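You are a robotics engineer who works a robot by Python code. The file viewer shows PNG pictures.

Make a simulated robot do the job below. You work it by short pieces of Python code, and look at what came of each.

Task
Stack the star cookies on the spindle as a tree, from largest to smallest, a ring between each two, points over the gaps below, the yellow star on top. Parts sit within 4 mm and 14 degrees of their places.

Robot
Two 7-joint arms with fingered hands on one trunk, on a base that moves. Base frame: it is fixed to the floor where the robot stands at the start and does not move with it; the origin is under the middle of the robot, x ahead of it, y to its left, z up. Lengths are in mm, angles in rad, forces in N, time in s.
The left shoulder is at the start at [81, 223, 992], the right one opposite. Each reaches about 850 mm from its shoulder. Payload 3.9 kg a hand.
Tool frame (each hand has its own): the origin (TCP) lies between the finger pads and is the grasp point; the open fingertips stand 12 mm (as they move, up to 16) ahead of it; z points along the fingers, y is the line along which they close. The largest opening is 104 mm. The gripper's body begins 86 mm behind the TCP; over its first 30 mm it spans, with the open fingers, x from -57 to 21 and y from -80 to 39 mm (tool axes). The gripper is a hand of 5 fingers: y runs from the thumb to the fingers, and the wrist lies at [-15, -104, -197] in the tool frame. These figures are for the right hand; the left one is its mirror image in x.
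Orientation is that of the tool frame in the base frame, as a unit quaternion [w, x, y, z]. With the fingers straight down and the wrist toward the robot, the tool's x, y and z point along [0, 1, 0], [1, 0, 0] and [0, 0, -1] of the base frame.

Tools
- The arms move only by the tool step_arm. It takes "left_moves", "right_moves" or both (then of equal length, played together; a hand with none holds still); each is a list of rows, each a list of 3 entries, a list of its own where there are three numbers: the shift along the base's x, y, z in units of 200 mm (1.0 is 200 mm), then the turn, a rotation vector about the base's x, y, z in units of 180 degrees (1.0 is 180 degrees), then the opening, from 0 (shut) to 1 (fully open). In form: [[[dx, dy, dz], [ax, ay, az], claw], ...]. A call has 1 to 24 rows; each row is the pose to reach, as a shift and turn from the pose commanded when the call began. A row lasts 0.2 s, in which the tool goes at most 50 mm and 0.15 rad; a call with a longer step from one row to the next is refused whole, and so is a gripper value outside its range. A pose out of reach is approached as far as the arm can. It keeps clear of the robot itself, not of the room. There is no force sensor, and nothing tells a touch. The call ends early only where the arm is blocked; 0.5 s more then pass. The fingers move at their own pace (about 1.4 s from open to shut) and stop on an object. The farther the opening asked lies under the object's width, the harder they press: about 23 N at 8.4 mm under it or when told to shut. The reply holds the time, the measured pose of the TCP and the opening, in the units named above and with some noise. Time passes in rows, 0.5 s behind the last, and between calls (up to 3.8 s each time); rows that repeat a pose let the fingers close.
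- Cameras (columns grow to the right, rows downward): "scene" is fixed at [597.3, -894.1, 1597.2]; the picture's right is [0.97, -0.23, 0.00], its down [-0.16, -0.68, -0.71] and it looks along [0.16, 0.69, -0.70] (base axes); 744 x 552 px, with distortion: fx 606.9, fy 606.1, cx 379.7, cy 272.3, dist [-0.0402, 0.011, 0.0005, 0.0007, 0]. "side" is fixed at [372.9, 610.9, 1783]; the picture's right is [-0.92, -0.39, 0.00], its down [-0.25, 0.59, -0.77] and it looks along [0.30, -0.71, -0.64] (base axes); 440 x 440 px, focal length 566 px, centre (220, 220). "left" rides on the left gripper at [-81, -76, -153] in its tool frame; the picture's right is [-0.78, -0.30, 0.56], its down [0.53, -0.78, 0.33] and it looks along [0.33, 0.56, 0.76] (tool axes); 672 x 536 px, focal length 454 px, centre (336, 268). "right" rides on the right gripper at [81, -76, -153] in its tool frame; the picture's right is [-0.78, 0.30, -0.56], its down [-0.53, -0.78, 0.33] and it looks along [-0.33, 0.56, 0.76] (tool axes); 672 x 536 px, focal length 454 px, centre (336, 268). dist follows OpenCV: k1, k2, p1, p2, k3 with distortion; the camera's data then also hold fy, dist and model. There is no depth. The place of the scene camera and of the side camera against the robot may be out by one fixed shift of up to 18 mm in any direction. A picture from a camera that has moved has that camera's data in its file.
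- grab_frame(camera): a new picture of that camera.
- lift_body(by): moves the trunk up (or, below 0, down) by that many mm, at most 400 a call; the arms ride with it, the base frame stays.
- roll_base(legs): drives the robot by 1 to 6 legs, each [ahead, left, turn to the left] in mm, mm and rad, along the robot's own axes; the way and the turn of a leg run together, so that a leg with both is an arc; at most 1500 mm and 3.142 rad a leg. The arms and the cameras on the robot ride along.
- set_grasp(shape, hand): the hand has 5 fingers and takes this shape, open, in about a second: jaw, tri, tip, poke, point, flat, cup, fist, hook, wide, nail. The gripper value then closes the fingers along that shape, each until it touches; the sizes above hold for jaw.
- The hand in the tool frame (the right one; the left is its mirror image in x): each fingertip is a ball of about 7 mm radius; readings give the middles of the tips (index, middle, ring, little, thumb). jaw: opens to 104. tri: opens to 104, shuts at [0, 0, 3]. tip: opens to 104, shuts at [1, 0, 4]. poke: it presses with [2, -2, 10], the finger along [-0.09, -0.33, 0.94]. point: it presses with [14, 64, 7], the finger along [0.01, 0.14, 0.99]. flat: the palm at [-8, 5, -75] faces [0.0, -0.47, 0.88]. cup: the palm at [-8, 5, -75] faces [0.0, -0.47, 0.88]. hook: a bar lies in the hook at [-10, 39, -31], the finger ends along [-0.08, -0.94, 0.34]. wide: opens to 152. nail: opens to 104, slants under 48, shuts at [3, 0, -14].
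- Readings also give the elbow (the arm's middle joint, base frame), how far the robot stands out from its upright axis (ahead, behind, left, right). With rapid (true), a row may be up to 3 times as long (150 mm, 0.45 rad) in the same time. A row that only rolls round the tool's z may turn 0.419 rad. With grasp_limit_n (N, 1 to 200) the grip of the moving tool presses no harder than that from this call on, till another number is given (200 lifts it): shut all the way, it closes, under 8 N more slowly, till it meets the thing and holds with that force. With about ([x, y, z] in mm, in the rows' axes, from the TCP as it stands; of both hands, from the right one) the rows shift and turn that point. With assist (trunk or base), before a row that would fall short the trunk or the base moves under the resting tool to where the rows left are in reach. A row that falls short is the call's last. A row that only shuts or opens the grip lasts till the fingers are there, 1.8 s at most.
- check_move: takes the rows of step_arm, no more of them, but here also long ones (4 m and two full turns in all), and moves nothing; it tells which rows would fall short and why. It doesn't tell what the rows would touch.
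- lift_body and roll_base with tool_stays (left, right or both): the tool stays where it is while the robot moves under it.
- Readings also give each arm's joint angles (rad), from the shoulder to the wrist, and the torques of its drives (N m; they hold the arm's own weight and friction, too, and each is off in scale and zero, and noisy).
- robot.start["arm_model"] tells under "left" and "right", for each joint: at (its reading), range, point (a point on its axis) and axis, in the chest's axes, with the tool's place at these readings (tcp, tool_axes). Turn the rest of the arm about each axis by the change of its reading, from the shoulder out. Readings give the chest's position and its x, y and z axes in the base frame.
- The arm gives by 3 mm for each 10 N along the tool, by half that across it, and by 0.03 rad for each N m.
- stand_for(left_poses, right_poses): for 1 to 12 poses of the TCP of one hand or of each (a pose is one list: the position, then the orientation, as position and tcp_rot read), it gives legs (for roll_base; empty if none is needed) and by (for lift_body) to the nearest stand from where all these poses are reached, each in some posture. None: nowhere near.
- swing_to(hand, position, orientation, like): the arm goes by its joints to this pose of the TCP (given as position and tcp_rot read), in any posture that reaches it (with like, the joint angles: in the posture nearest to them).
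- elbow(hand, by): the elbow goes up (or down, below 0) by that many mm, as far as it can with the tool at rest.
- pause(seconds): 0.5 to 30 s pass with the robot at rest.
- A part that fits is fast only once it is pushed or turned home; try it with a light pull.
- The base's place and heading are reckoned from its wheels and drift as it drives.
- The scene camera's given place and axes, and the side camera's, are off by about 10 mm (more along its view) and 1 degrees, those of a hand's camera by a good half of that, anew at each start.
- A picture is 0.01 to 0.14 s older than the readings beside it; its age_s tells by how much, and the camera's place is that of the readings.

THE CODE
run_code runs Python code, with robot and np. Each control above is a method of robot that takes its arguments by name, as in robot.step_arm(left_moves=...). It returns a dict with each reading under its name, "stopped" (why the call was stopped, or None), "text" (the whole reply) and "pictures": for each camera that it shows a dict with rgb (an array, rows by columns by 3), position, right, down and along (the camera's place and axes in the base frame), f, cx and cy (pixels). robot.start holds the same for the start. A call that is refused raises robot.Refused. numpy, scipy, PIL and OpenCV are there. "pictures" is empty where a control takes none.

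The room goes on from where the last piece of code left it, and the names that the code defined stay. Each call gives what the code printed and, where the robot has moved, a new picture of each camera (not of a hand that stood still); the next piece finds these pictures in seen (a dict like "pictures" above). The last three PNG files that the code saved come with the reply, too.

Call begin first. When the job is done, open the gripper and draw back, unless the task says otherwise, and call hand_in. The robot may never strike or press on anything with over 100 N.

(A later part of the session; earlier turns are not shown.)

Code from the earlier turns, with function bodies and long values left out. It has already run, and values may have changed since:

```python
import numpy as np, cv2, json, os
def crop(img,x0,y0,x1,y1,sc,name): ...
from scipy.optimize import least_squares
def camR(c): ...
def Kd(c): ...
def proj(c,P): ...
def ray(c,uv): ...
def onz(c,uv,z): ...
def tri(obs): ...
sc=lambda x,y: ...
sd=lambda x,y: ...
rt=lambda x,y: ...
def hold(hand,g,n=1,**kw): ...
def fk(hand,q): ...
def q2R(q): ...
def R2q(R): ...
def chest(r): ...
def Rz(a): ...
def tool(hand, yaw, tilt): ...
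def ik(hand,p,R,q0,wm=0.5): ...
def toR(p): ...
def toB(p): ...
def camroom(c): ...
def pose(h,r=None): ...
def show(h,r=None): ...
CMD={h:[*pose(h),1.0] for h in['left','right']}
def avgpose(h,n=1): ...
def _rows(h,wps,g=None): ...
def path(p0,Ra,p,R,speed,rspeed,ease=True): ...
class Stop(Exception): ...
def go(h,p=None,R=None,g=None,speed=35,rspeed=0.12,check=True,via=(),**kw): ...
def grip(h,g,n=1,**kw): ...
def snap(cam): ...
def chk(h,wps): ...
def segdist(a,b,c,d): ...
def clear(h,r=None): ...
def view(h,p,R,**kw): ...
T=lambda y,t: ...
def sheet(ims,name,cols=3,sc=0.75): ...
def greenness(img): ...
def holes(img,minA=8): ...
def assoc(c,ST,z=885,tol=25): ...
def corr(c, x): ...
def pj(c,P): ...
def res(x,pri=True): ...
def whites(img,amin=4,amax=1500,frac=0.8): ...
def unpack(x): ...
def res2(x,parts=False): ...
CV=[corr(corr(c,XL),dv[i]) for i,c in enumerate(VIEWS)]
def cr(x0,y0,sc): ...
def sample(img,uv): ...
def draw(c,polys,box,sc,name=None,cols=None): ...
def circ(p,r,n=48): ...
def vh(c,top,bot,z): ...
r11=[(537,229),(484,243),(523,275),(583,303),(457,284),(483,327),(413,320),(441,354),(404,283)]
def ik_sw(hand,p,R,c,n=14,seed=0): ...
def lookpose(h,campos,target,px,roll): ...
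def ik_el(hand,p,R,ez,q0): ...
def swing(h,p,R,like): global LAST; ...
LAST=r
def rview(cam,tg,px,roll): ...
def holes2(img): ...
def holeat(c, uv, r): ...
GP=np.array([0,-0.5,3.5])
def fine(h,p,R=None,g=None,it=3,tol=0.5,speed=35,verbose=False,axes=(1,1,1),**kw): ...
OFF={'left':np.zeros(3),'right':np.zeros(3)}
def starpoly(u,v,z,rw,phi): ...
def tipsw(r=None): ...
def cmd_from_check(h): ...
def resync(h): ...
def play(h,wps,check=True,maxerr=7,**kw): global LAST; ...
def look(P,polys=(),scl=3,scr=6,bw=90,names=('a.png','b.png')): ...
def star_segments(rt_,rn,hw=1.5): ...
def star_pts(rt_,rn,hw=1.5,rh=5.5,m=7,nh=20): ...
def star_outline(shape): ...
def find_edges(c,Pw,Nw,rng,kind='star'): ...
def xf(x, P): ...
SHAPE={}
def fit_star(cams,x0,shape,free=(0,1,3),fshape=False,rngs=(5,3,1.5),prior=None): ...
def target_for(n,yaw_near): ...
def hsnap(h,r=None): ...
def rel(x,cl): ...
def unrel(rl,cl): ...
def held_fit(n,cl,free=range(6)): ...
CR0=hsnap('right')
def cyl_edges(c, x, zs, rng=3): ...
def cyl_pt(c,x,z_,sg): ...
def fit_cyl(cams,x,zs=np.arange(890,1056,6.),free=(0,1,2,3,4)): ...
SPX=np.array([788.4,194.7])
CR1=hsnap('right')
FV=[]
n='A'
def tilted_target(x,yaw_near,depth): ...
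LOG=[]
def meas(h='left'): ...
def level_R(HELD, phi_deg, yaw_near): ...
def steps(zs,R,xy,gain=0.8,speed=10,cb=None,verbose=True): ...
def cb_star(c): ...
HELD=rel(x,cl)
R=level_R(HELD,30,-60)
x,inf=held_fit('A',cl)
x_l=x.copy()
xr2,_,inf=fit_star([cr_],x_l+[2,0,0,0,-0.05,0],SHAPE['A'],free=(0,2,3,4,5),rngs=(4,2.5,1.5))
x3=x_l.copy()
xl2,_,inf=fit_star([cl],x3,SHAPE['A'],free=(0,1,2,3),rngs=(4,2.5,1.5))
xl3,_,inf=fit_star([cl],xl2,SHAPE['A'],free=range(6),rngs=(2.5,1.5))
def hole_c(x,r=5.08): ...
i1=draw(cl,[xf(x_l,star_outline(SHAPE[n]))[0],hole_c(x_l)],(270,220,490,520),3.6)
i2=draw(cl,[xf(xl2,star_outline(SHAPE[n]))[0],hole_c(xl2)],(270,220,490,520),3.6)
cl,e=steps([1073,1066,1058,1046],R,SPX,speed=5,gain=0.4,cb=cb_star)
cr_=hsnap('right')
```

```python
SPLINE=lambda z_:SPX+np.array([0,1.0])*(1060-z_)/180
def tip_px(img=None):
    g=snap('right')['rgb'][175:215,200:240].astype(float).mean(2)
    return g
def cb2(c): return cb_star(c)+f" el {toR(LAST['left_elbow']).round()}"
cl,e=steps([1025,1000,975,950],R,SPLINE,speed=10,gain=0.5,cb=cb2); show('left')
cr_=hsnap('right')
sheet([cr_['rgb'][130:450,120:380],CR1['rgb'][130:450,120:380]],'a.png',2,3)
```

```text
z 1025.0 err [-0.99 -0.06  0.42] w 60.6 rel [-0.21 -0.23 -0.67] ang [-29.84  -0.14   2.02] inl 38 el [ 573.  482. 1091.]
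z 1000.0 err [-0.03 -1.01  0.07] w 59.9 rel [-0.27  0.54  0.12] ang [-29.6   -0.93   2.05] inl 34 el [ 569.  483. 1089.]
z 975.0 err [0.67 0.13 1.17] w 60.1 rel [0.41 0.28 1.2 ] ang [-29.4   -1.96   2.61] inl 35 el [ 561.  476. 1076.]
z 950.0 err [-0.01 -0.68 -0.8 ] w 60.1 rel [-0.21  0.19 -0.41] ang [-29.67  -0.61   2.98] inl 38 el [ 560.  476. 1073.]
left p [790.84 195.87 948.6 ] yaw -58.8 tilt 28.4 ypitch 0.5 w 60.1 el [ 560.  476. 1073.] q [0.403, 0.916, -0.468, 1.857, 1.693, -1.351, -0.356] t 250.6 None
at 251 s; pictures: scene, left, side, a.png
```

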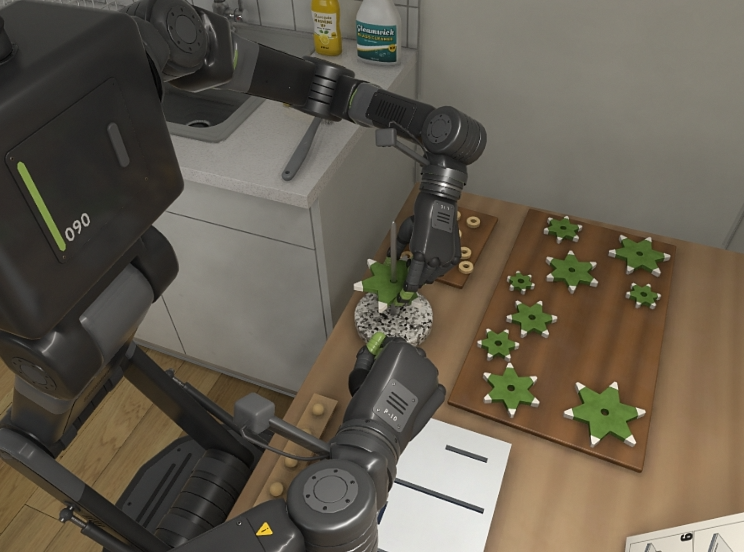

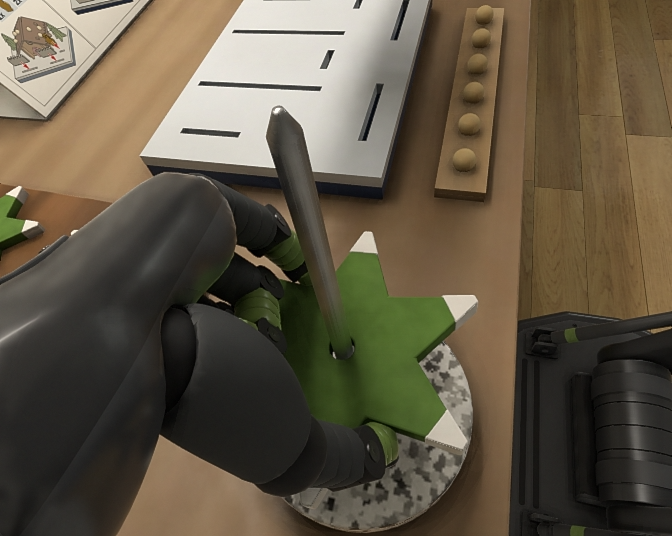

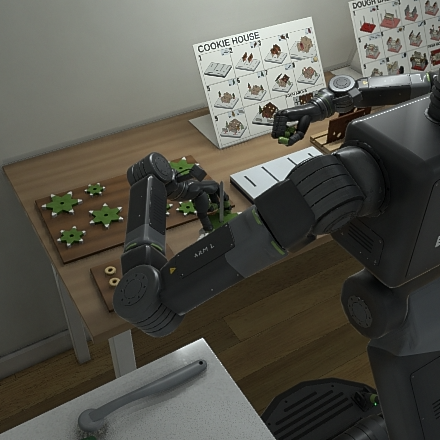

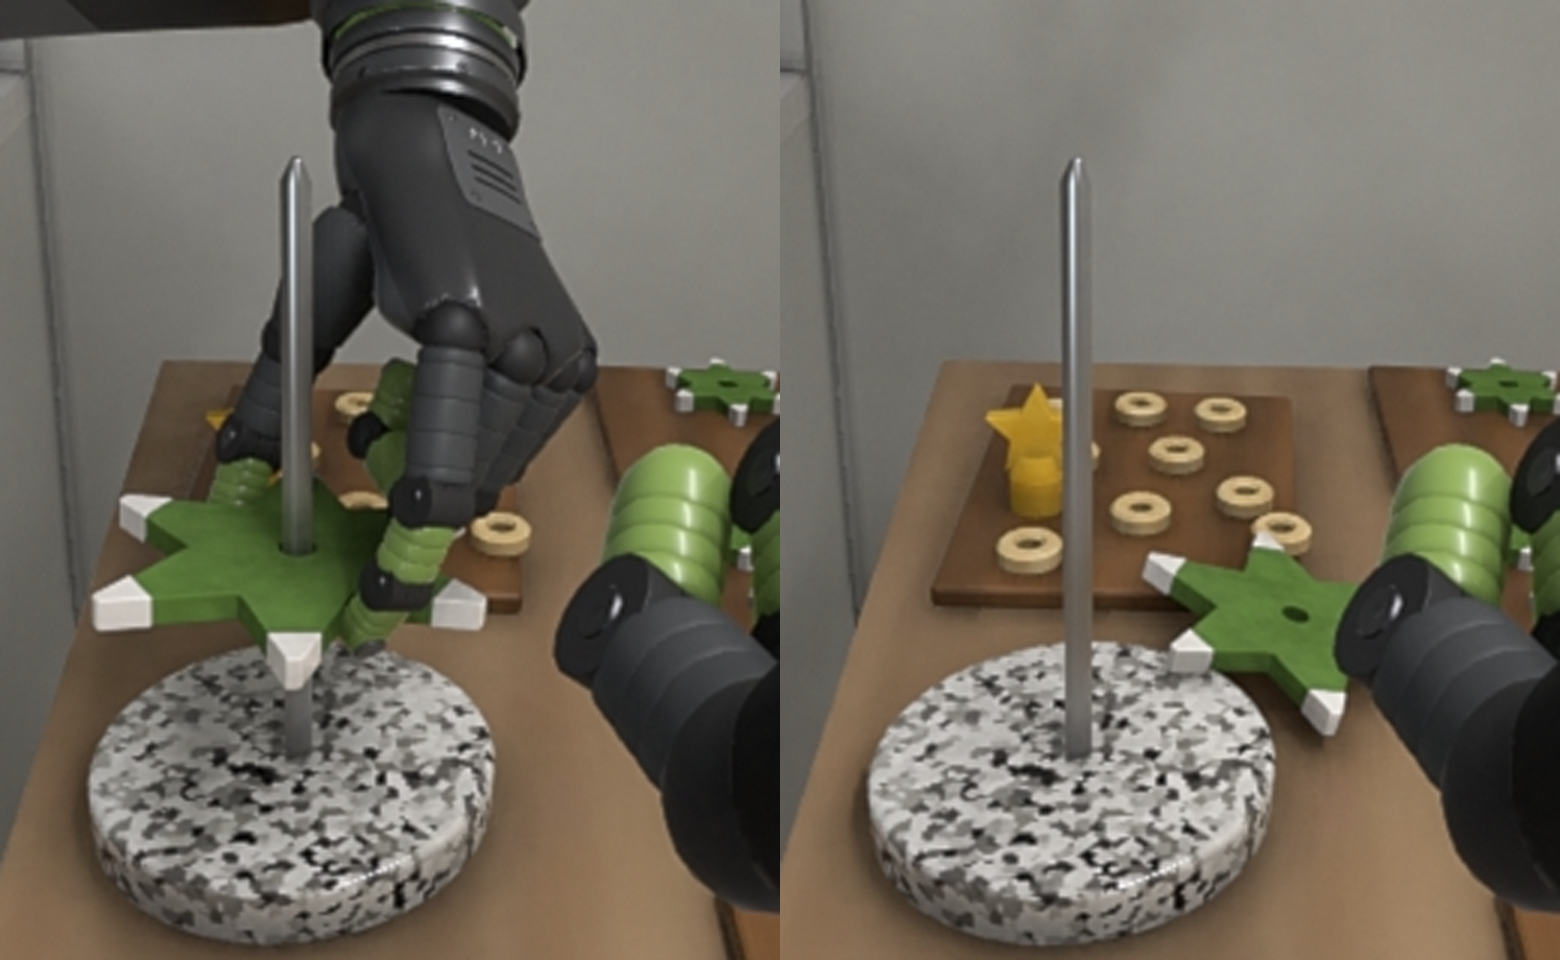

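```python
cl,e=steps([925,905,896.5],R,SPLINE,speed=8,gain=0.5,cb=cb2); show('left'); print(tipsw())
grip('left',0.76); show('left')
p=CMD['left'][0].copy(); side=R@np.array([1,0,0.]); side[2]=0; side/=np.linalg.norm(side)
go('left',p+[0,0,30],speed=10)
cl=hsnap('left'); x,_,inf=fit_star([cl],[*SPLINE(888),888,np.radians(-30),0,0],SHAPE['A'],free=(0,1,2,3)); print('placed',x[:3],np.degrees(x[3]),inf)
PLACED={'A':x}
go('left',p+side*70+[0,0,110],speed=25); show('left')
cr_=hsnap('right'); crop(cr_['rgb'],120,130,380,450,3,'a.png')
```

```text
z 925.0 err [-0.24 -0.32  1.33] w 60.1 rel [-0.38 -0.09 -0.6 ] ang [-29.61  -0.76   3.14] inl 37 el [ 554.  473. 1062.]
z 905.0 err [ 0.22 -0.86 -1.35] w 60.1 rel [-0.28 -0.12 -0.62] ang [-29.56  -0.98   3.83] inl 39 el [ 547.  468. 1058.]
z 896.5 err [0.03 0.84 0.61] w 60.1 rel [0.41 0.43 1.45] ang [-29.28  -3.38   3.24] inl 37 el [ 549.  466. 1053.]
left p [789.6  195.03 892.5 ] yaw -58.8 tilt 28.3 ypitch 0.4 w 60.1 el [ 549.  466. 1053.] q [0.342, 0.864, -0.506, 1.763, 1.639, -1.293, -0.469] t 254.7 None
[[804.99 163.18 889.74]
 [768.3  226.78 890.61]]
left p [789.74 195.   892.8 ] yaw -58.8 tilt 28.3 ypitch 0.4 w 79.6 el [ 552.  466. 1054.] q [0.344, 0.864, -0.506, 1.765, 1.639, -1.293, -0.469] t 256.2 None
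placed [788.23 193.56 887.73] -29.328615979688244 {'n': [51], 'inl': 41, 'med': 0.34}
left p [ 848.3   229.97 1002.9 ] yaw -58.9 tilt 28.3 ypitch 0.5 w 79.6 el [ 606.  466. 1090.] q [0.644, 0.866, -0.466, 1.641, 1.754, -1.538, -0.389] t 259.4 None
at 259 s; pictures: scene, left, side, a.png
```

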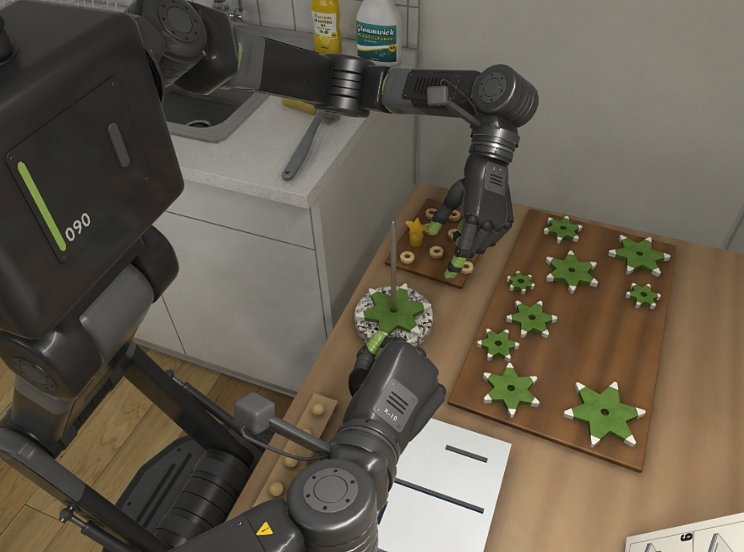

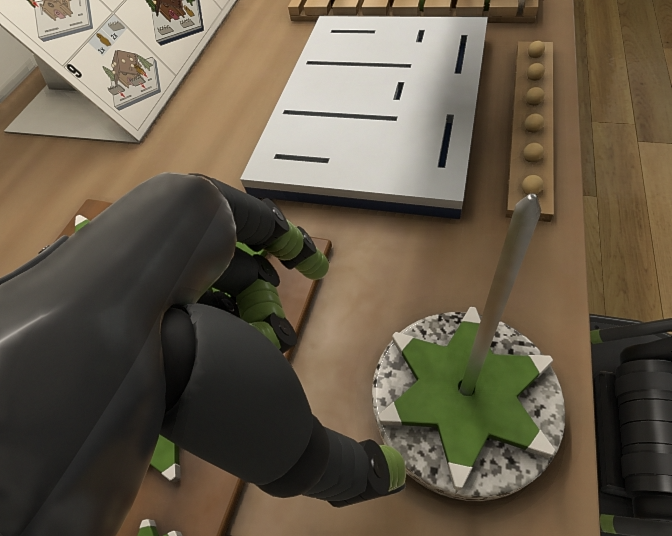

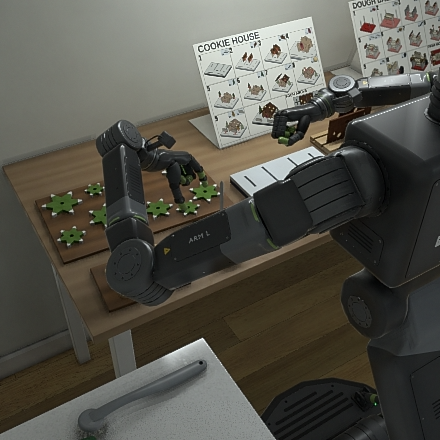

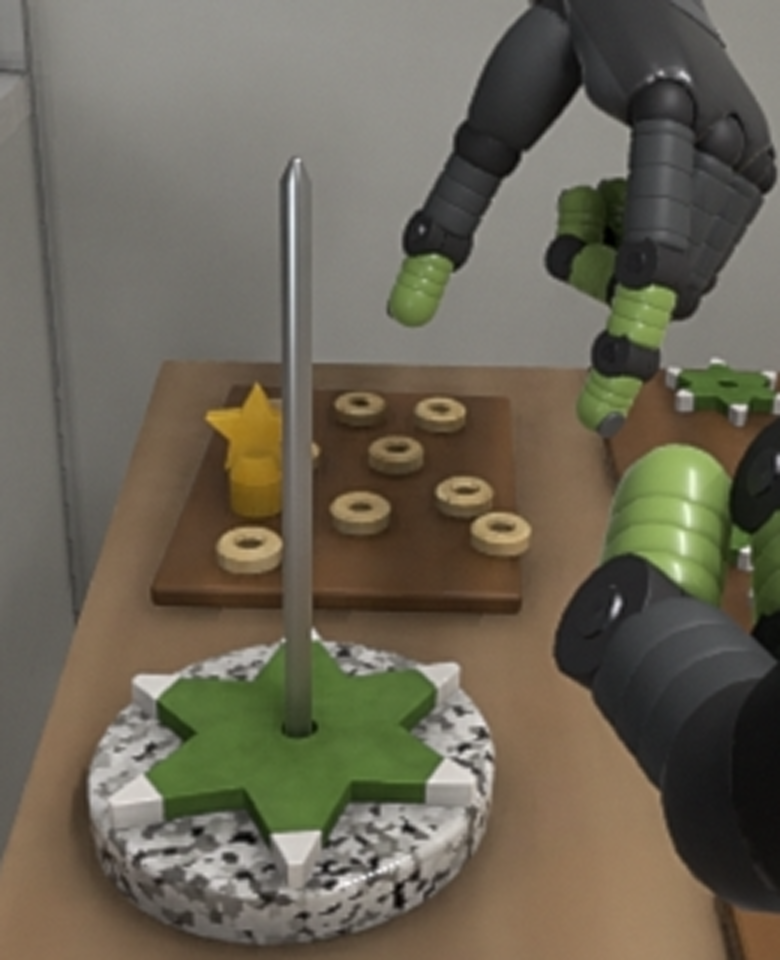

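```python
def ring_pts(ro=12.,ri=5.,m=36,k=18):
    a=np.arange(m)*2*np.pi/m; b=np.arange(k)*2*np.pi/k
    N=np.r_[np.c_[np.cos(a),np.sin(a),0*a],-np.c_[np.cos(b),np.sin(b),0*b]]
    P=np.r_[ro*N[:m],-ri*N[m:]]; P[:,2]=-1
    return P,N
def ring_edges(c,Pw,Nw,rng):
    img=c['rgb'].astype(float); uv=pj(c,Pw)
    tang=np.cross(Nw,c.get('up',np.array([0,0,1.])))
    t2=pj(c,Pw+0.2*tang)-uv; t2/=np.linalg.norm(t2,axis=1,keepdims=True)
    n2=np.c_[t2[:,1],-t2[:,0]]; n2*=np.sign(((pj(c,Pw+0.2*Nw)-uv)*n2).sum(1))[:,None]
    ss=np.arange(-rng-2.5,rng+2.51,0.25); Q=uv[:,None]+ss[None,:,None]*n2[:,None]
    prof=np.stack([np.mean([sample(img[...,k],Q+dt*t2[:,None]) for dt in(-0.7,0,0.7)],0) for k in range(3)],-1)
    ok=(uv[:,0]>rng+3)&(uv[:,0]<img.shape[1]-rng-3)&(uv[:,1]>rng+3)&(uv[:,1]<img.shape[0]-rng-3)
    ins=prof[:,:-16]; outs=prof[:,16:]; r_,g_,b_=ins[...,0],ins[...,1],ins[...,2]
    g2=np.linalg.norm(prof[:,10:-6]-prof[:,6:-10],axis=2)
    good=(r_>85)&(r_-b_>0.3*r_)&(g_>0.75*r_)&(g_<0.92*r_)&((outs[...,0]<0.88*r_)|(outs[...,2]>b_+25))
    g=g2*good; s_=ss[8:-8]; j=np.argmax(g*np.exp(-(s_/(1.5*rng))**2),1); ii=np.arange(len(j))
    ok&=(g[ii,j]>14)&(j>0)&(j<len(s_)-1); off=np.zeros(len(j))
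    for i in np.where(ok)[0]:
        lo,hi=max(j[i]-5,0),min(j[i]+6,len(s_)); w=np.clip(g2[i,lo:hi]-0.5*g2[i,lo:hi].max(),0,None); off[i]=(w*s_[lo:hi]).sum()/w.sum()
    return uv+off[:,None]*n2,n2,ok
RSH=np.array([12.,5.])
def fit_ring(cams,x0,free=(0,1),fshape=False,rngs=(5,3,1.5),prior=None):
    x=np.array(x0,float); sh=RSH.copy(); free=list(free)
    for rng in rngs:
        P,N=ring_pts(*sh); Pw,Rm=xf(x,P); E=[]
        for c in cams:
            c['up']=Rm[:,2]; E.append(ring_edges(c,Pw,N@Rm.T,rng))
        if sum(e[2].sum() for e in E)<8: return x,sh,dict(n=0,inl=0,med=9)
        def f(y):
            xx=x.copy(); xx[free]=y[:len(free)]
            W_=xf(xx,ring_pts(*y[len(free):])[0] if fshape else P)[0]
            e=[((pj(c,W_)-q)*n2).sum(1)[ok] for c,(q,n2,ok) in zip(cams,E)]
            if prior is not None: e.append(((xx-np.array(x0))/np.array(prior))[free])
            return np.concatenate(e)
        o_=least_squares(f,np.r_[x[free],sh] if fshape else x[free],loss='cauchy',f_scale=max(0.4,rng/6),x_scale='jac')
        x[free]=o_.x[:len(free)]
        if fshape: sh=o_.x[len(free):]
    return x,sh,dict(n=[int(e[2].sum()) for e in E],inl=int((np.abs(o_.fun)<0.7).sum()),med=round(float(np.median(np.abs(o_.fun))),2))
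GV=[]
for p,yaw in [((850,420,1020),-50),((840,500,1000),-40),((870,440,970),-60)]:
    go('left',p,T(yaw,30),g=0.4); grip('left',0.4); GV.append(hsnap('left')); show('left')
r0=[onz(CV[11],uv,878)[0] for uv in r11]; r0[0]=onz(FV[2],(421,440),878)[0]
RX=[]
for P in r0:
    x,sh,inf=fit_ring(GV+[FV[2]]+([] if P is r0[0] else [CV[9],CV[10],CV[11]]),[*P,0,0,0],free=(0,1,2),fshape=True); print(x[:3],sh,inf); RX.append(x)
sheet([draw(c_,[xf(x,circ((0,0,-1),r_))[0] for x in RX for r_ in(12,5)],(250,180,672,536),1.8) for c_ in GV],'a.png',2,1)
```

```text
left p [ 850.37  420.22 1020.2 ] yaw -50.3 tilt 29.9 ypitch 0.2 w 42.0 el [ 579.  503. 1133.] q [0.661, 1.058, -0.326, 1.203, 1.871, -1.749, -0.707] t 262.4 None
left p [ 840.22  498.68 1000.7 ] yaw -40.3 tilt 30.3 ypitch 0.2 w 42.0 el [ 562.  512. 1148.] q [0.632, 1.122, -0.305, 0.974, 1.88, -1.724, -0.829] t 264.1 None
left p [869.63 438.17 969.4 ] yaw -59.9 tilt 30.2 ypitch -0.0 w 42.0 el [ 634.  471. 1129.] q [0.862, 0.897, -0.471, 0.829, 1.705, -1.881, -1.042] t 266.1 None
[865.39 333.93 879.16] [11.94  4.6 ] {'n': [54, 54, 54, 54], 'inl': 149, 'med': 0.37}
[852.67 367.15 880.44] [11.92  4.56] {'n': [54, 54, 54, 5, 54, 54, 54], 'inl': 271, 'med': 0.27}
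[808.85 353.61 880.5 ] [11.95  4.54] {'n': [54, 54, 54, 5, 51, 54, 51], 'inl': 267, 'med': 0.3}
[766.51 325.25 880.28] [11.96  4.58] {'n': [54, 50, 54, 0, 54, 54, 54], 'inl': 253, 'med': 0.27}
[825.41 406.71 880.14] [11.87  4.61] {'n': [50, 54, 54, 0, 54, 19, 54], 'inl': 232, 'med': 0.25}
[779.75 405.66 880.24] [11.93  4.57] {'n': [54, 54, 54, 0, 54, 38, 54], 'inl': 249, 'med': 0.24}
[810.4  455.44 880.43] [11.95  4.6 ] {'n': [43, 54, 54, 0, 43, 42, 54], 'inl': 229, 'med': 0.3}
[771.9  446.77 880.09] [11.96  4.62] {'n': [28, 54, 54, 0, 48, 14, 54], 'inl': 207, 'med': 0.23}
[847.7  449.22 880.1 ] [11.97  4.65] {'n': [54, 54, 39, 0, 43, 12, 54], 'inl': 192, 'med': 0.29}
at 266 s; pictures: scene, left, side, a.png
```

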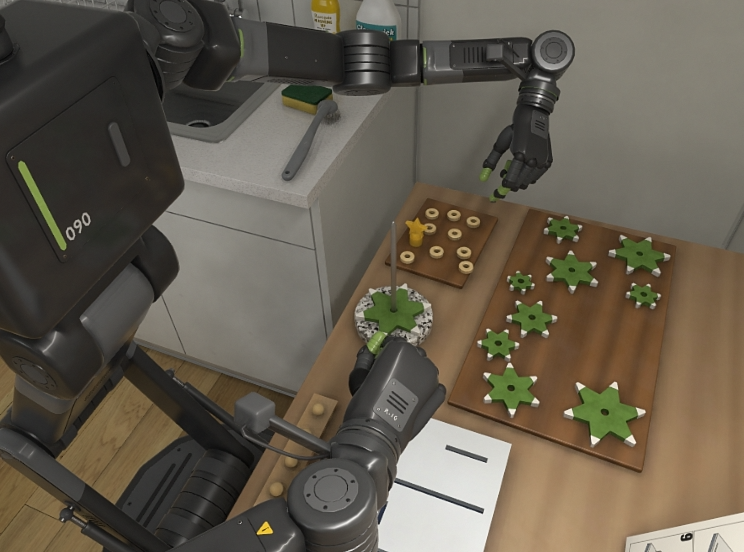

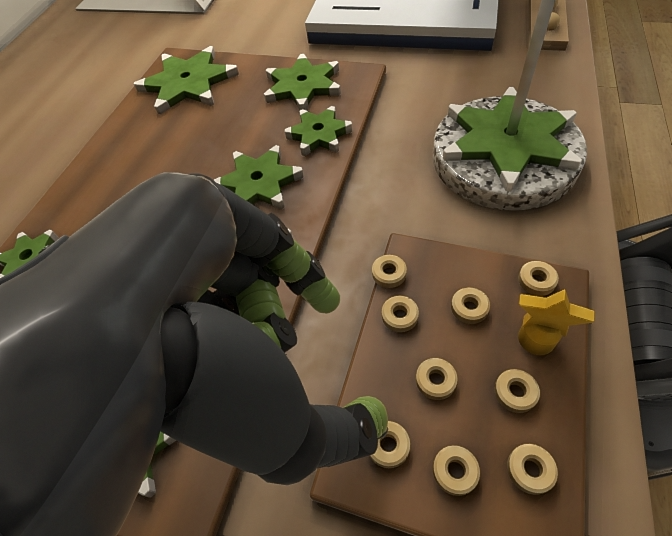

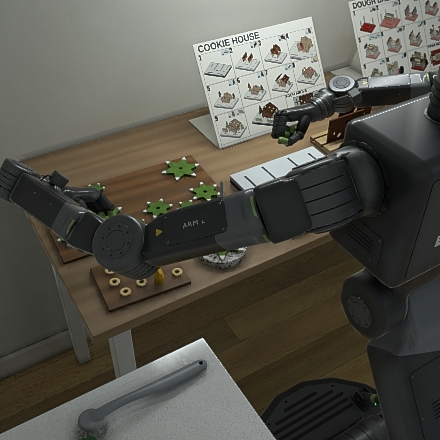

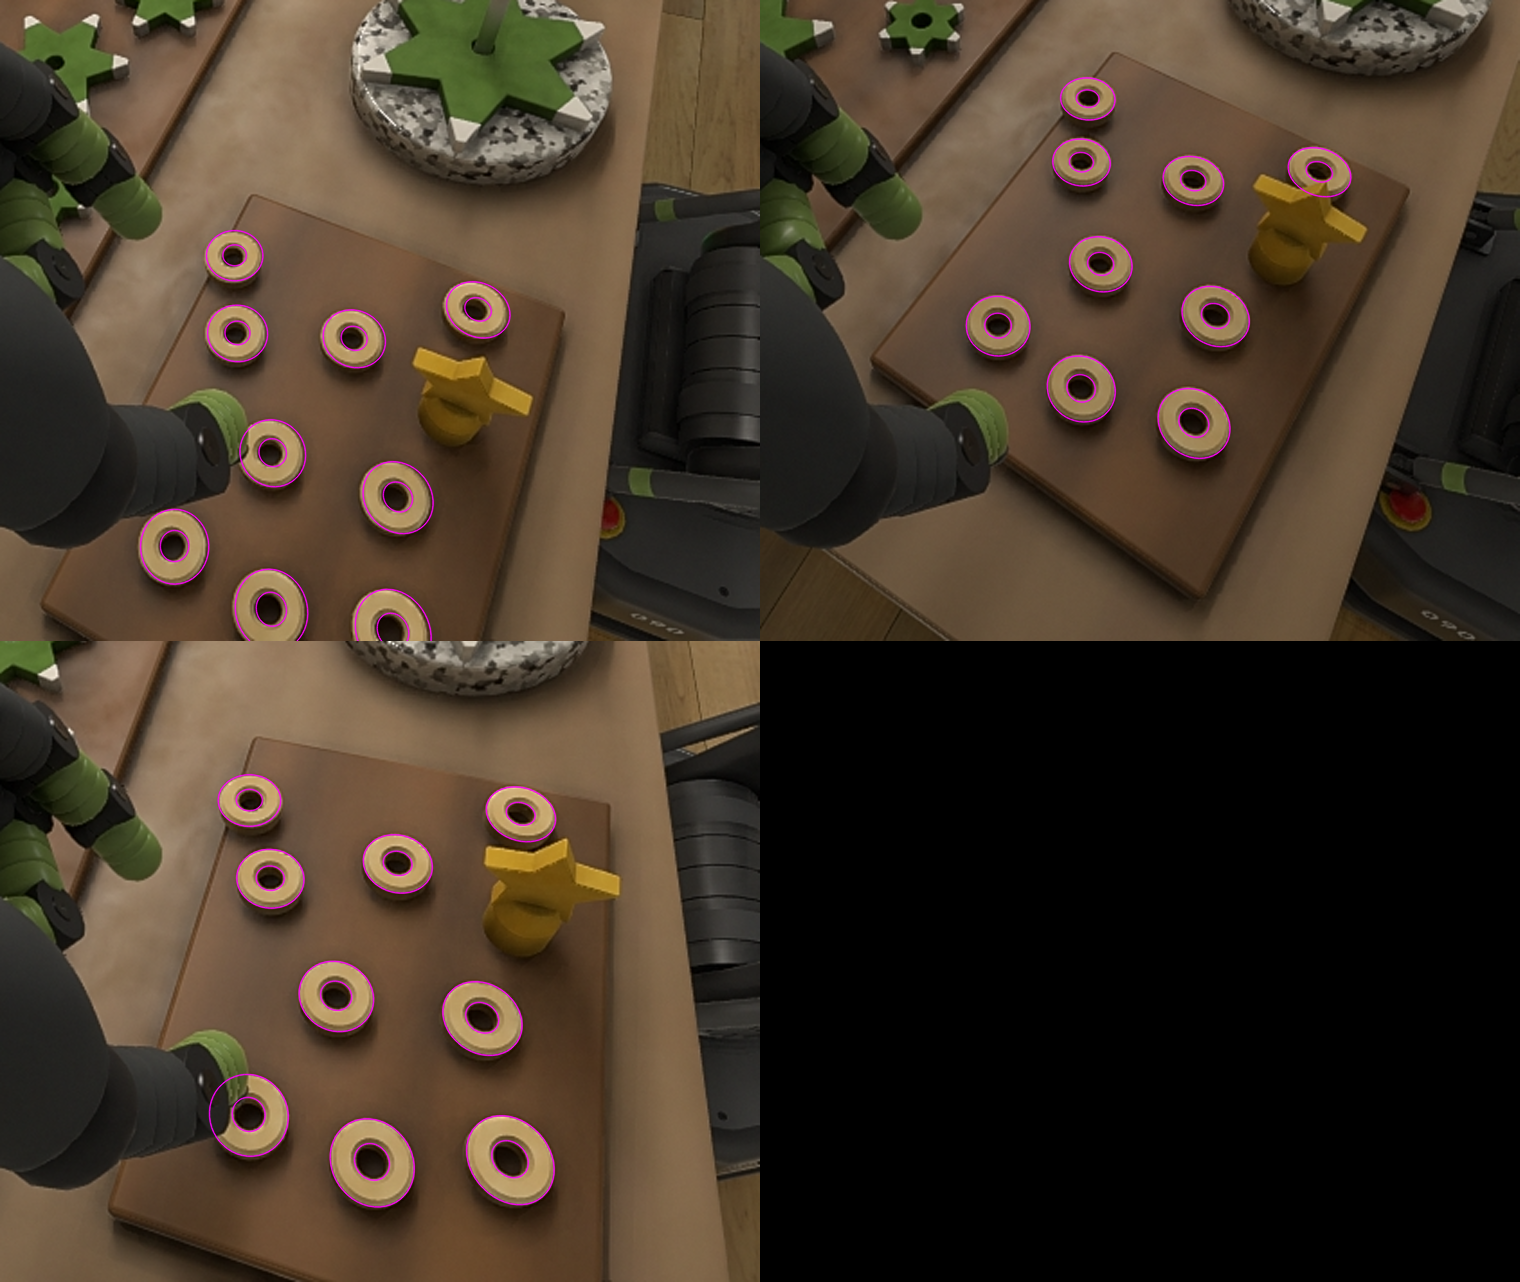

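```python
RSH=np.array([11.95,4.6])
Pt=np.array([768,367,900.])
ims=[];BX=[]
for c_ in [GV[0],GV[1],GV[2],CV[9],CV[11],CR0]:
    u,v=pj(c_,Pt)[0].astype(int); w=45; BX.append((u-w,v-w)); ims.append(draw(c_,[],(u-w,v-w,u+w,v+w),5.5))
print(BX); sheet(ims,'a.png',3,1)
```

```text
[(np.int64(463), np.int64(350)), (np.int64(503), np.int64(258)), (np.int64(502), np.int64(270)), (np.int64(402), np.int64(313)), (np.int64(491), np.int64(264)), (np.int64(160), np.int64(232))]
at 266 s; pictures: a.png
```

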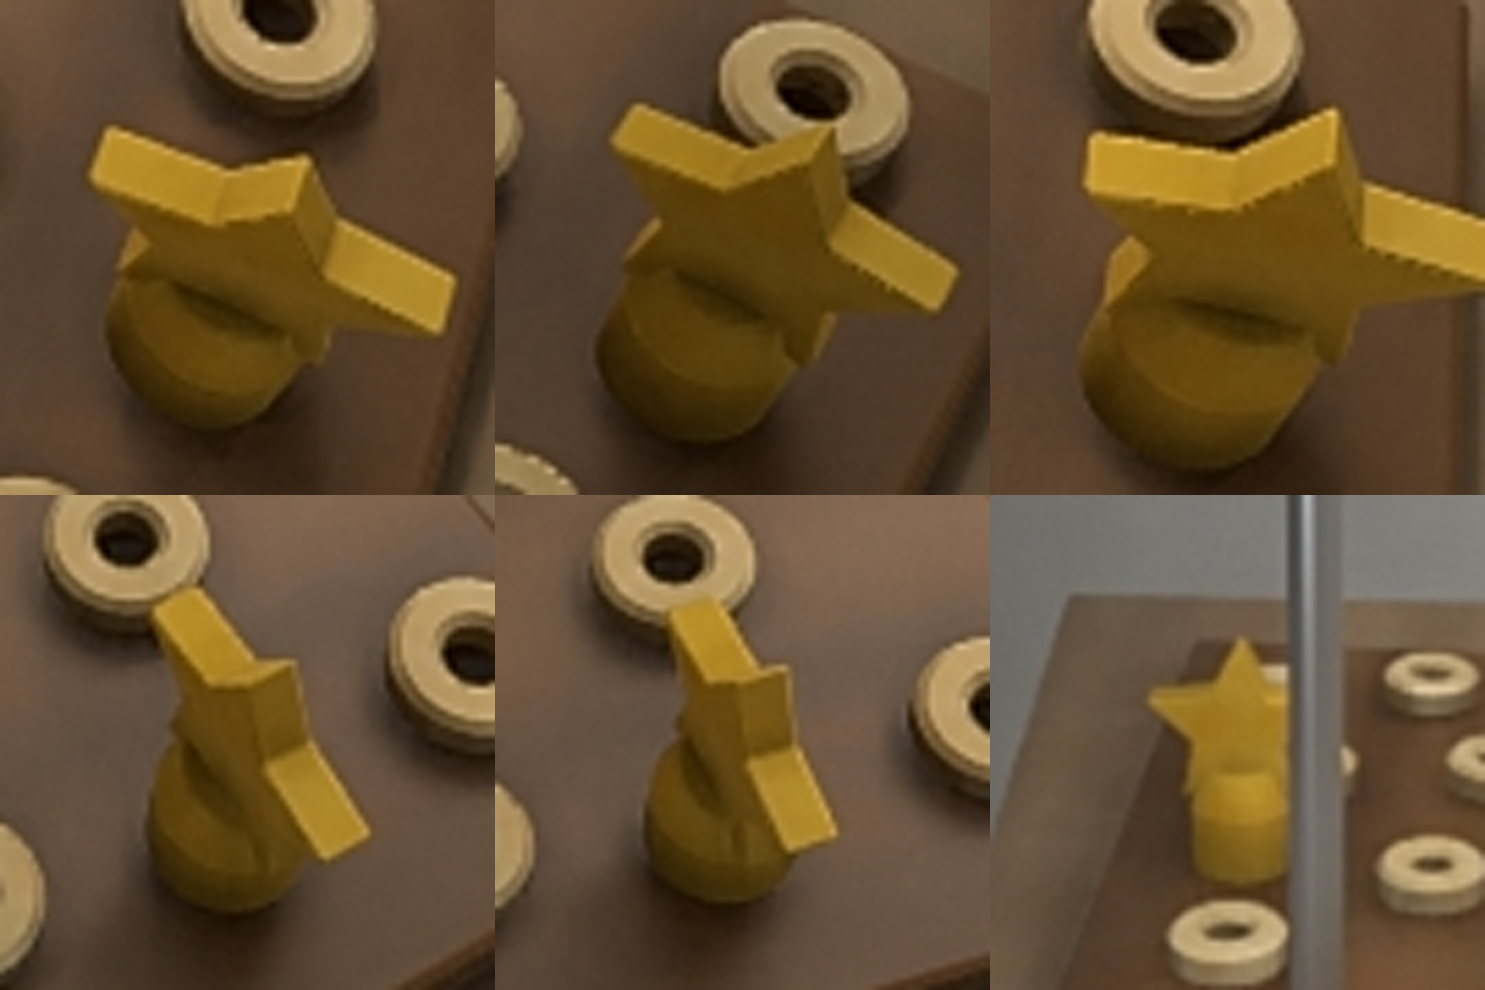

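```python
cams6=[GV[0],GV[1],GV[2],CV[9],CV[11],CR0]
def tp_(lst):
    ob=[]
    for i,p in enumerate(lst):
        if p: ob.append((cams6[i],cr(*BX[i],5.5)(p[0]-495*(i%3),p[1]-495*(i//3))))
    P,e=tri(ob); return P,np.abs(np.array(e)).max()
TOPP={}
for k,l in {'apexF':[(309,156),(833,127),(1338,108),(297,662),(787,665),(1243,637)],'apexN':[(293,210),(818,166),(1330,170),(252,684),(745,681),None],
 'farF':[(109,126),(638,102),(1093,131),(193,587),(712,596),None],'farN':[(89,178),(611,140),(1086,188),(152,604),(667,605),None],
 'nearF':[(457,282),(961,272),None,(370,834),(837,837),(1147,700)],'nearN':[(440,337),(936,314),None,(327,862),(790,855),None]}.items():
    TOPP[k],e=tp_(l); print(k,TOPP[k],e)
TC=np.mean(list(TOPP.values()),0); d=(TOPP['farF']+TOPP['farN']-TOPP['nearF']-TOPP['nearN'])/2; TA=np.arctan2(d[1],d[0]); print(TC,np.degrees(TA),np.linalg.norm(d))
def topper_pts(c,a):
    e=np.array([np.cos(a),np.sin(a),0]);nn=np.array([-e[1],e[0],0]);c=np.r_[c[:2],0]
    P=[circ(c+[0,0,z_],11,12) for z_ in(875,885)]
    for s_,z_ in[(0,930),(0,922),(5,922),(-5,922),(21,914),(-21,914),(12,914),(-12,914),(13,890),(-13,890),(9,903),(-9,903)]:
        P.append(np.array([c+e*s_+nn*t+[0,0,z_] for t in(-4,4)]))
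    return np.vstack(P)
def hand_spheres(w):
    h=w/2+7
    S=[(0,-h,3,8.5),(0,-h-5,-8,9),(0,-h-10,-20,10.5),(0,-h*0.7-22,-38,10),(0,-h*0.4-36,-55,12),(-2,-45,-75,17),(-3,-42,-95,18),
       (0,h,4,7),(0,h+9,-10,8),(0,h+11,-22,8),(0,h*0.7+19,-35,9),(-1,h*0.35+22,-58,9),(-2,26,-80,10)]
    for x_,z_ in[(9,-31),(26,-39),(40,-48)]:
        S+=[(x_,-4,z_-15,7.5),(x_,5,z_,9),(x_,17,z_,8),(x_,29,z_,9),(x_+1,28,z_-22,9),(x_+3,26,z_-45,10)]
    for x_ in(0,20,42):
        for y_,z_ in[(10,-90),(-15,-105),(-40,-125),(-65,-150)]: S.append((x_,y_,z_,17))
    return np.array(S,float)
def ring_clear(k,yaw,tilt=30,w=38,alive=None,zt=882.5,top=True):
    R=T(yaw,tilt); p=np.r_[RX[k][:2],0]-R@GP; p[2]=zt
    S=hand_spheres(w); C=S[:,:3]@R.T+p; d=[]
    for j in (alive if alive is not None else range(9)):
        if j==k: continue
        dr=np.maximum(np.hypot(*(C[:,:2]-RX[j][:2]).T)-12,0); dz=np.maximum(C[:,2]-880.3,0); d.append(np.min(np.hypot(dr,dz)-S[:,3]))
    dt=np.min(np.linalg.norm(C[:,None]-topper_pts(TC,TA)[None],axis=2)-S[:,3:4]) if top else 99
    return min(d) if d else 99,dt
for k in range(9):
    print(k,RX[k][:2],' '.join('%d:(%.0f,%.0f)'%(y,*ring_clear(k,y)) for y in range(-75,31,15)))
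```

```text
apexF [767.23 365.5  927.14] 1.3889775238312723
apexN [767.45 371.   925.62] 1.7859439591192086
farF [786.21 363.16 913.17] 1.5321222613422947
farN [787.11 369.68 913.4 ] 1.482210149498087
nearF [748.02 366.99 911.67] 1.0785658290484434
nearN [748.61 373.35 911.04] 1.2208869728525542
[767.44 368.28 917.01] -5.587476579233726 38.57977280627262
0 [865.39 333.93] -75:(-8,69) -60:(-8,60) -45:(-5,51) -30:(1,43) -15:(7,31) 0:(11,23) 15:(14,20) 30:(14,26)
1 [852.67 367.15] -75:(-7,61) -60:(-7,54) -45:(-4,47) -30:(3,38) -15:(8,29) 0:(2,20) 15:(-0,11) 30:(1,7)
2 [808.85 353.61] -75:(10,17) -60:(11,11) -45:(10,4) -30:(8,-4) -15:(4,-6) 0:(3,-6) 15:(0,-3) 30:(2,2)
3 [766.51 325.25] -75:(16,-6) -60:(14,-6) -45:(14,-6) -30:(14,-5) -15:(14,-1) 0:(7,-4) 15:(4,-5) 30:(3,-8)
4 [825.41 406.71] -75:(3,46) -60:(3,53) -45:(3,50) -30:(7,44) -15:(2,37) 0:(-0,32) 15:(1,25) 30:(2,20)
5 [779.75 405.66] -75:(-4,5) -60:(-1,12) -45:(2,18) -30:(4,25) -15:(3,27) 0:(0,21) 15:(2,15) 30:(7,8)
6 [810.4  455.44] -75:(4,61) -60:(7,67) -45:(4,74) -30:(-3,81) -15:(-7,77) 0:(-7,70) 15:(-7,64) 30:(-4,58)
7 [771.9  446.77] -75:(-4,32) -60:(-0,40) -45:(6,46) -30:(6,53) -15:(1,60) 0:(-4,63) 15:(-6,56) 30:(-3,49)
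8 [847.7  449.22] -75:(14,83) -60:(9,91) -45:(2,97) -30:(-4,91) -15:(-8,85) 0:(-7,79) 15:(-3,73) 30:(2,65)
at 266 s; pictures: none, as the robot has not moved
```

```python
ZC=882.4
GR=np.array([0.0,0.3,3.7])
def vdown(xy,zs,R,speed=10,gain=0.8,verbose=True):
    for z_ in zs:
        p=np.r_[xy,z_]; go('left',p+OFF['left'],R,speed=speed); c=meas(); e=p-c['tcp'][0]
        OFF['left']=np.clip(OFF['left']+gain*e*[1,1,0.5],-5,5)
        if verbose: print(' z',z_,'err',e)
    return c,e
def ring_approach(k,yaw,tilt=30,g=0.365,zs0=960):
    R=T(yaw,tilt); OFF['left']=np.zeros(3)
    xy=RX[k][:2]-(R@GR)[:2]
    go('left',np.r_[xy,zs0],R,g=g); show('left')
    c,e=vdown(xy,[925,905],R,speed=15)
    x,_,inf=fit_ring([c],np.r_[RX[k][:2],880.2,0,0,0]); print('ring at',x[:2],x[:2]-RX[k][:2],inf)
    if inf['inl']<25 or np.linalg.norm(x[:2]-RX[k][:2])>3: raise Stop('ring not where expected')
    RX[k][:2]=(x[:2]+RX[k][:2])/2; xy=RX[k][:2]-(R@GR)[:2]
    c,e=vdown(xy,[896,889],R,speed=8)
    x,_,inf=fit_ring([c],np.r_[RX[k][:2],880.2,0,0,0]); rl=R.T@np.r_[x[:2]-c['tcp'][0][:2]-(R@GR)[:2],0]; print('ring at',x[:2],'off centre',x[:2]-c['tcp'][0][:2]-(R@GR)[:2],inf)
    if inf['inl']<20 or np.linalg.norm(rl)>3: raise Stop('ring not where expected')
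    return xy,R,x,c
go('left',(870,400,990),T(-30,30))
xy,R,x,cl=ring_approach(0,-10); show('left'); print(LAST['left_fingertips'])
draw(cl,[xf(x,circ((0,0,-1),12))[0]]+[t[None] for t in tipsw()],(250,250,450,470),4,'a.png')
```

```text
left p [863.37 334.87 961.2 ] yaw -10.2 tilt 30.1 ypitch -0.3 w 38.5 el [ 486.  529. 1143.] q [0.058, 1.225, -0.18, 1.808, 1.663, -0.848, 0.11] t 269.4 None
 z 925 err [ 1.05 -0.3  -0.43]
 z 905 err [ 0.48  0.28 -1.25]
ring at [864.33 334.19] [-1.07  0.26] {'n': [51], 'inl': 50, 'med': 0.12}
 z 896 err [-0.1   0.48 -0.23]
 z 889 err [-1.04  0.08 -0.57]
ring at [864.68 333.74] off centre [-1.22 -0.24] {'n': [53], 'inl': 53, 'med': 0.2}
left p [865.86 335.11 889.5 ] yaw -10.1 tilt 30.0 ypitch -0.2 w 38.5 el [ 486.  509. 1103.] q [0.049, 1.093, -0.248, 1.679, 1.62, -0.805, -0.038] t 273.7 None
[[0.2, 26.1, 3.9], [8.9, -3.8, -47.5], [24.0, -6.6, -55.2], [35.8, -8.1, -62.0], [0.1, -27.5, 3.2]]
at 274 s; pictures: scene, left, side, a.png
```

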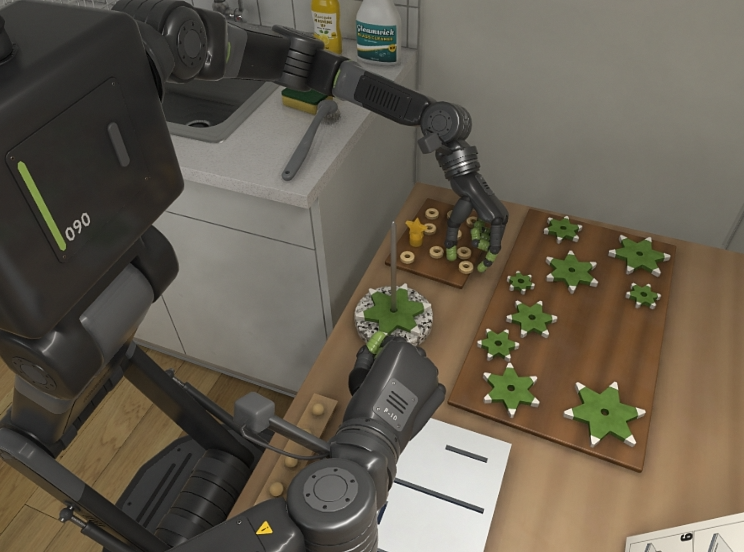

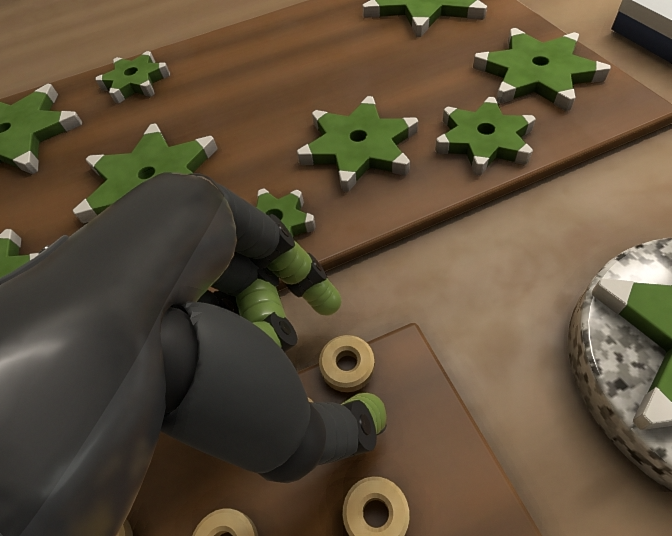

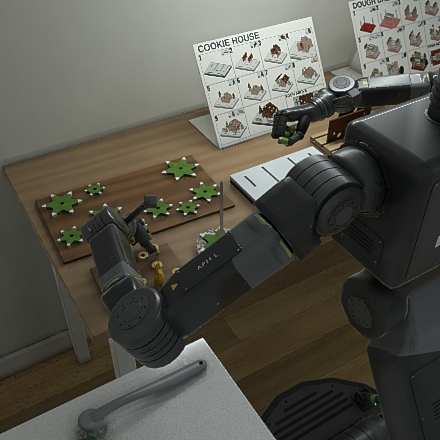

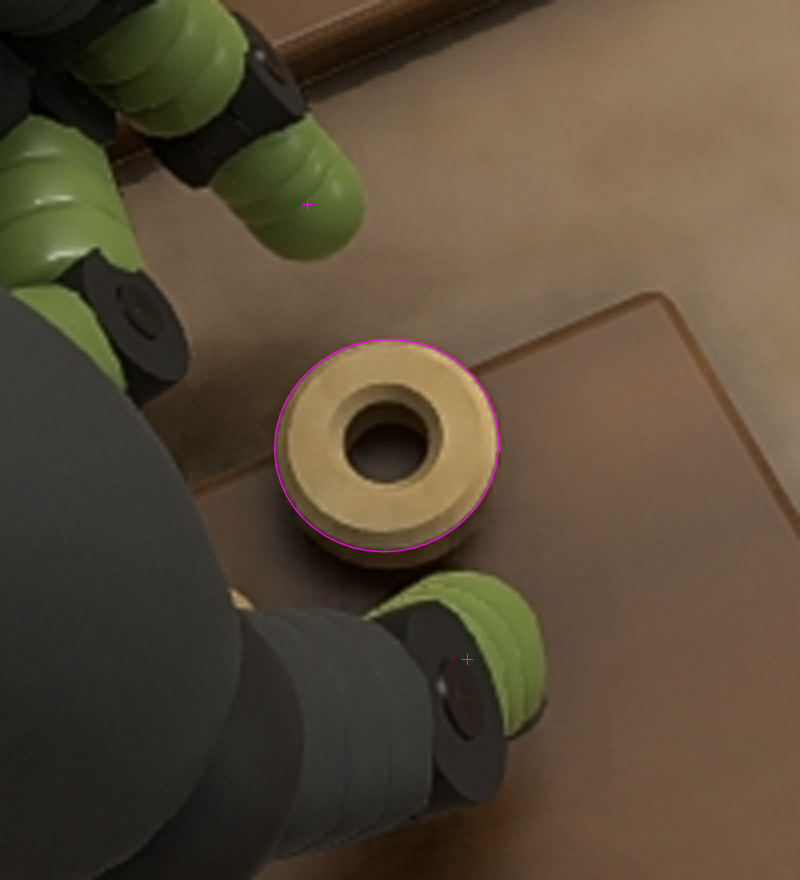

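```python
n='ring'
def ring_held(c,free=(0,1,2,4,5),pr=(3,3,1.0,1,0.15,0.15)):
    x,_,inf=fit_ring([c],unrel(HELD,c),free=free,prior=pr,rngs=(6,3,1.5)); return x,inf
xy2=xy-(R@np.array([0,1.5,0]))[:2]
c,e=vdown(xy2,[884.5,881.3],R,speed=4,gain=0.4)
x,_,inf=fit_ring([c],np.r_[RX[0][:2],880.2,0,0,0]); print('before',x[:2],rel(x,c)[0],inf)
grip('left',0.0,2,grasp_limit_n=5); show('left'); print(LAST['left_fingertips'])
c=meas(); x,_,inf=fit_ring([c],x,rngs=(7,4,1.5)); HELD=rel(x,c); print('closed',x[:2],HELD[0],inf)
i1=draw(c,[xf(x,circ((0,0,-1),r_))[0] for r_ in(12,4.6)],(270,270,420,450),5)
go('left',CMD['left'][0]+[0,0,18],speed=6); show('left')
c=meas(); x,inf=ring_held(c); print('lifted',x[:3],np.degrees(x[4:]),rel(x,c)[0],inf)
i2=draw(c,[xf(x,circ((0,0,-1),r_))[0] for r_ in(12,4.6)],(270,270,420,450),5)
sheet([i1,i2],'a.png',2,1)
cr_=hsnap('right'); crop(cr_['rgb'],200,220,340,350,7,'b.png')
```

```text
z 884.5 err [-0.85 -0.04  0.11]
 z 881.3 err [-0.13 -0.75 -2.13]
before [865.09 334.4 ] [-0.31  1.98  3.91] {'n': [54], 'inl': 54, 'med': 0.11}
left p [864.33 336.84 881.6 ] yaw -10.2 tilt 30.1 ypitch -0.3 w 19.5 el [ 482.  512. 1097.] q [0.037, 1.084, -0.25, 1.672, 1.62, -0.794, -0.054] t 277.2 None
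[[-1.0, 15.7, 3.6], [8.2, -4.4, -52.8], [25.1, -6.3, -61.2], [35.8, -6.7, -66.6], [-0.8, -18.3, 3.2]]
closed [862.62 335.  ] [-0.65 -0.87  2.72] {'n': [38], 'inl': 34, 'med': 0.13}
left p [863.66 336.76 898.5 ] yaw -10.1 tilt 29.9 ypitch -0.3 w 19.4 el [ 486.  517. 1113.] q [0.04, 1.127, -0.25, 1.705, 1.637, -0.791, -0.019] t 278.5 None
lifted [867.69 333.19 884.99] [5.93 1.03] [ 4.42  4.71 13.62] {'n': [43], 'inl': 30, 'med': 0.37}
at 279 s; pictures: scene, left, side, a.png, b.png
```

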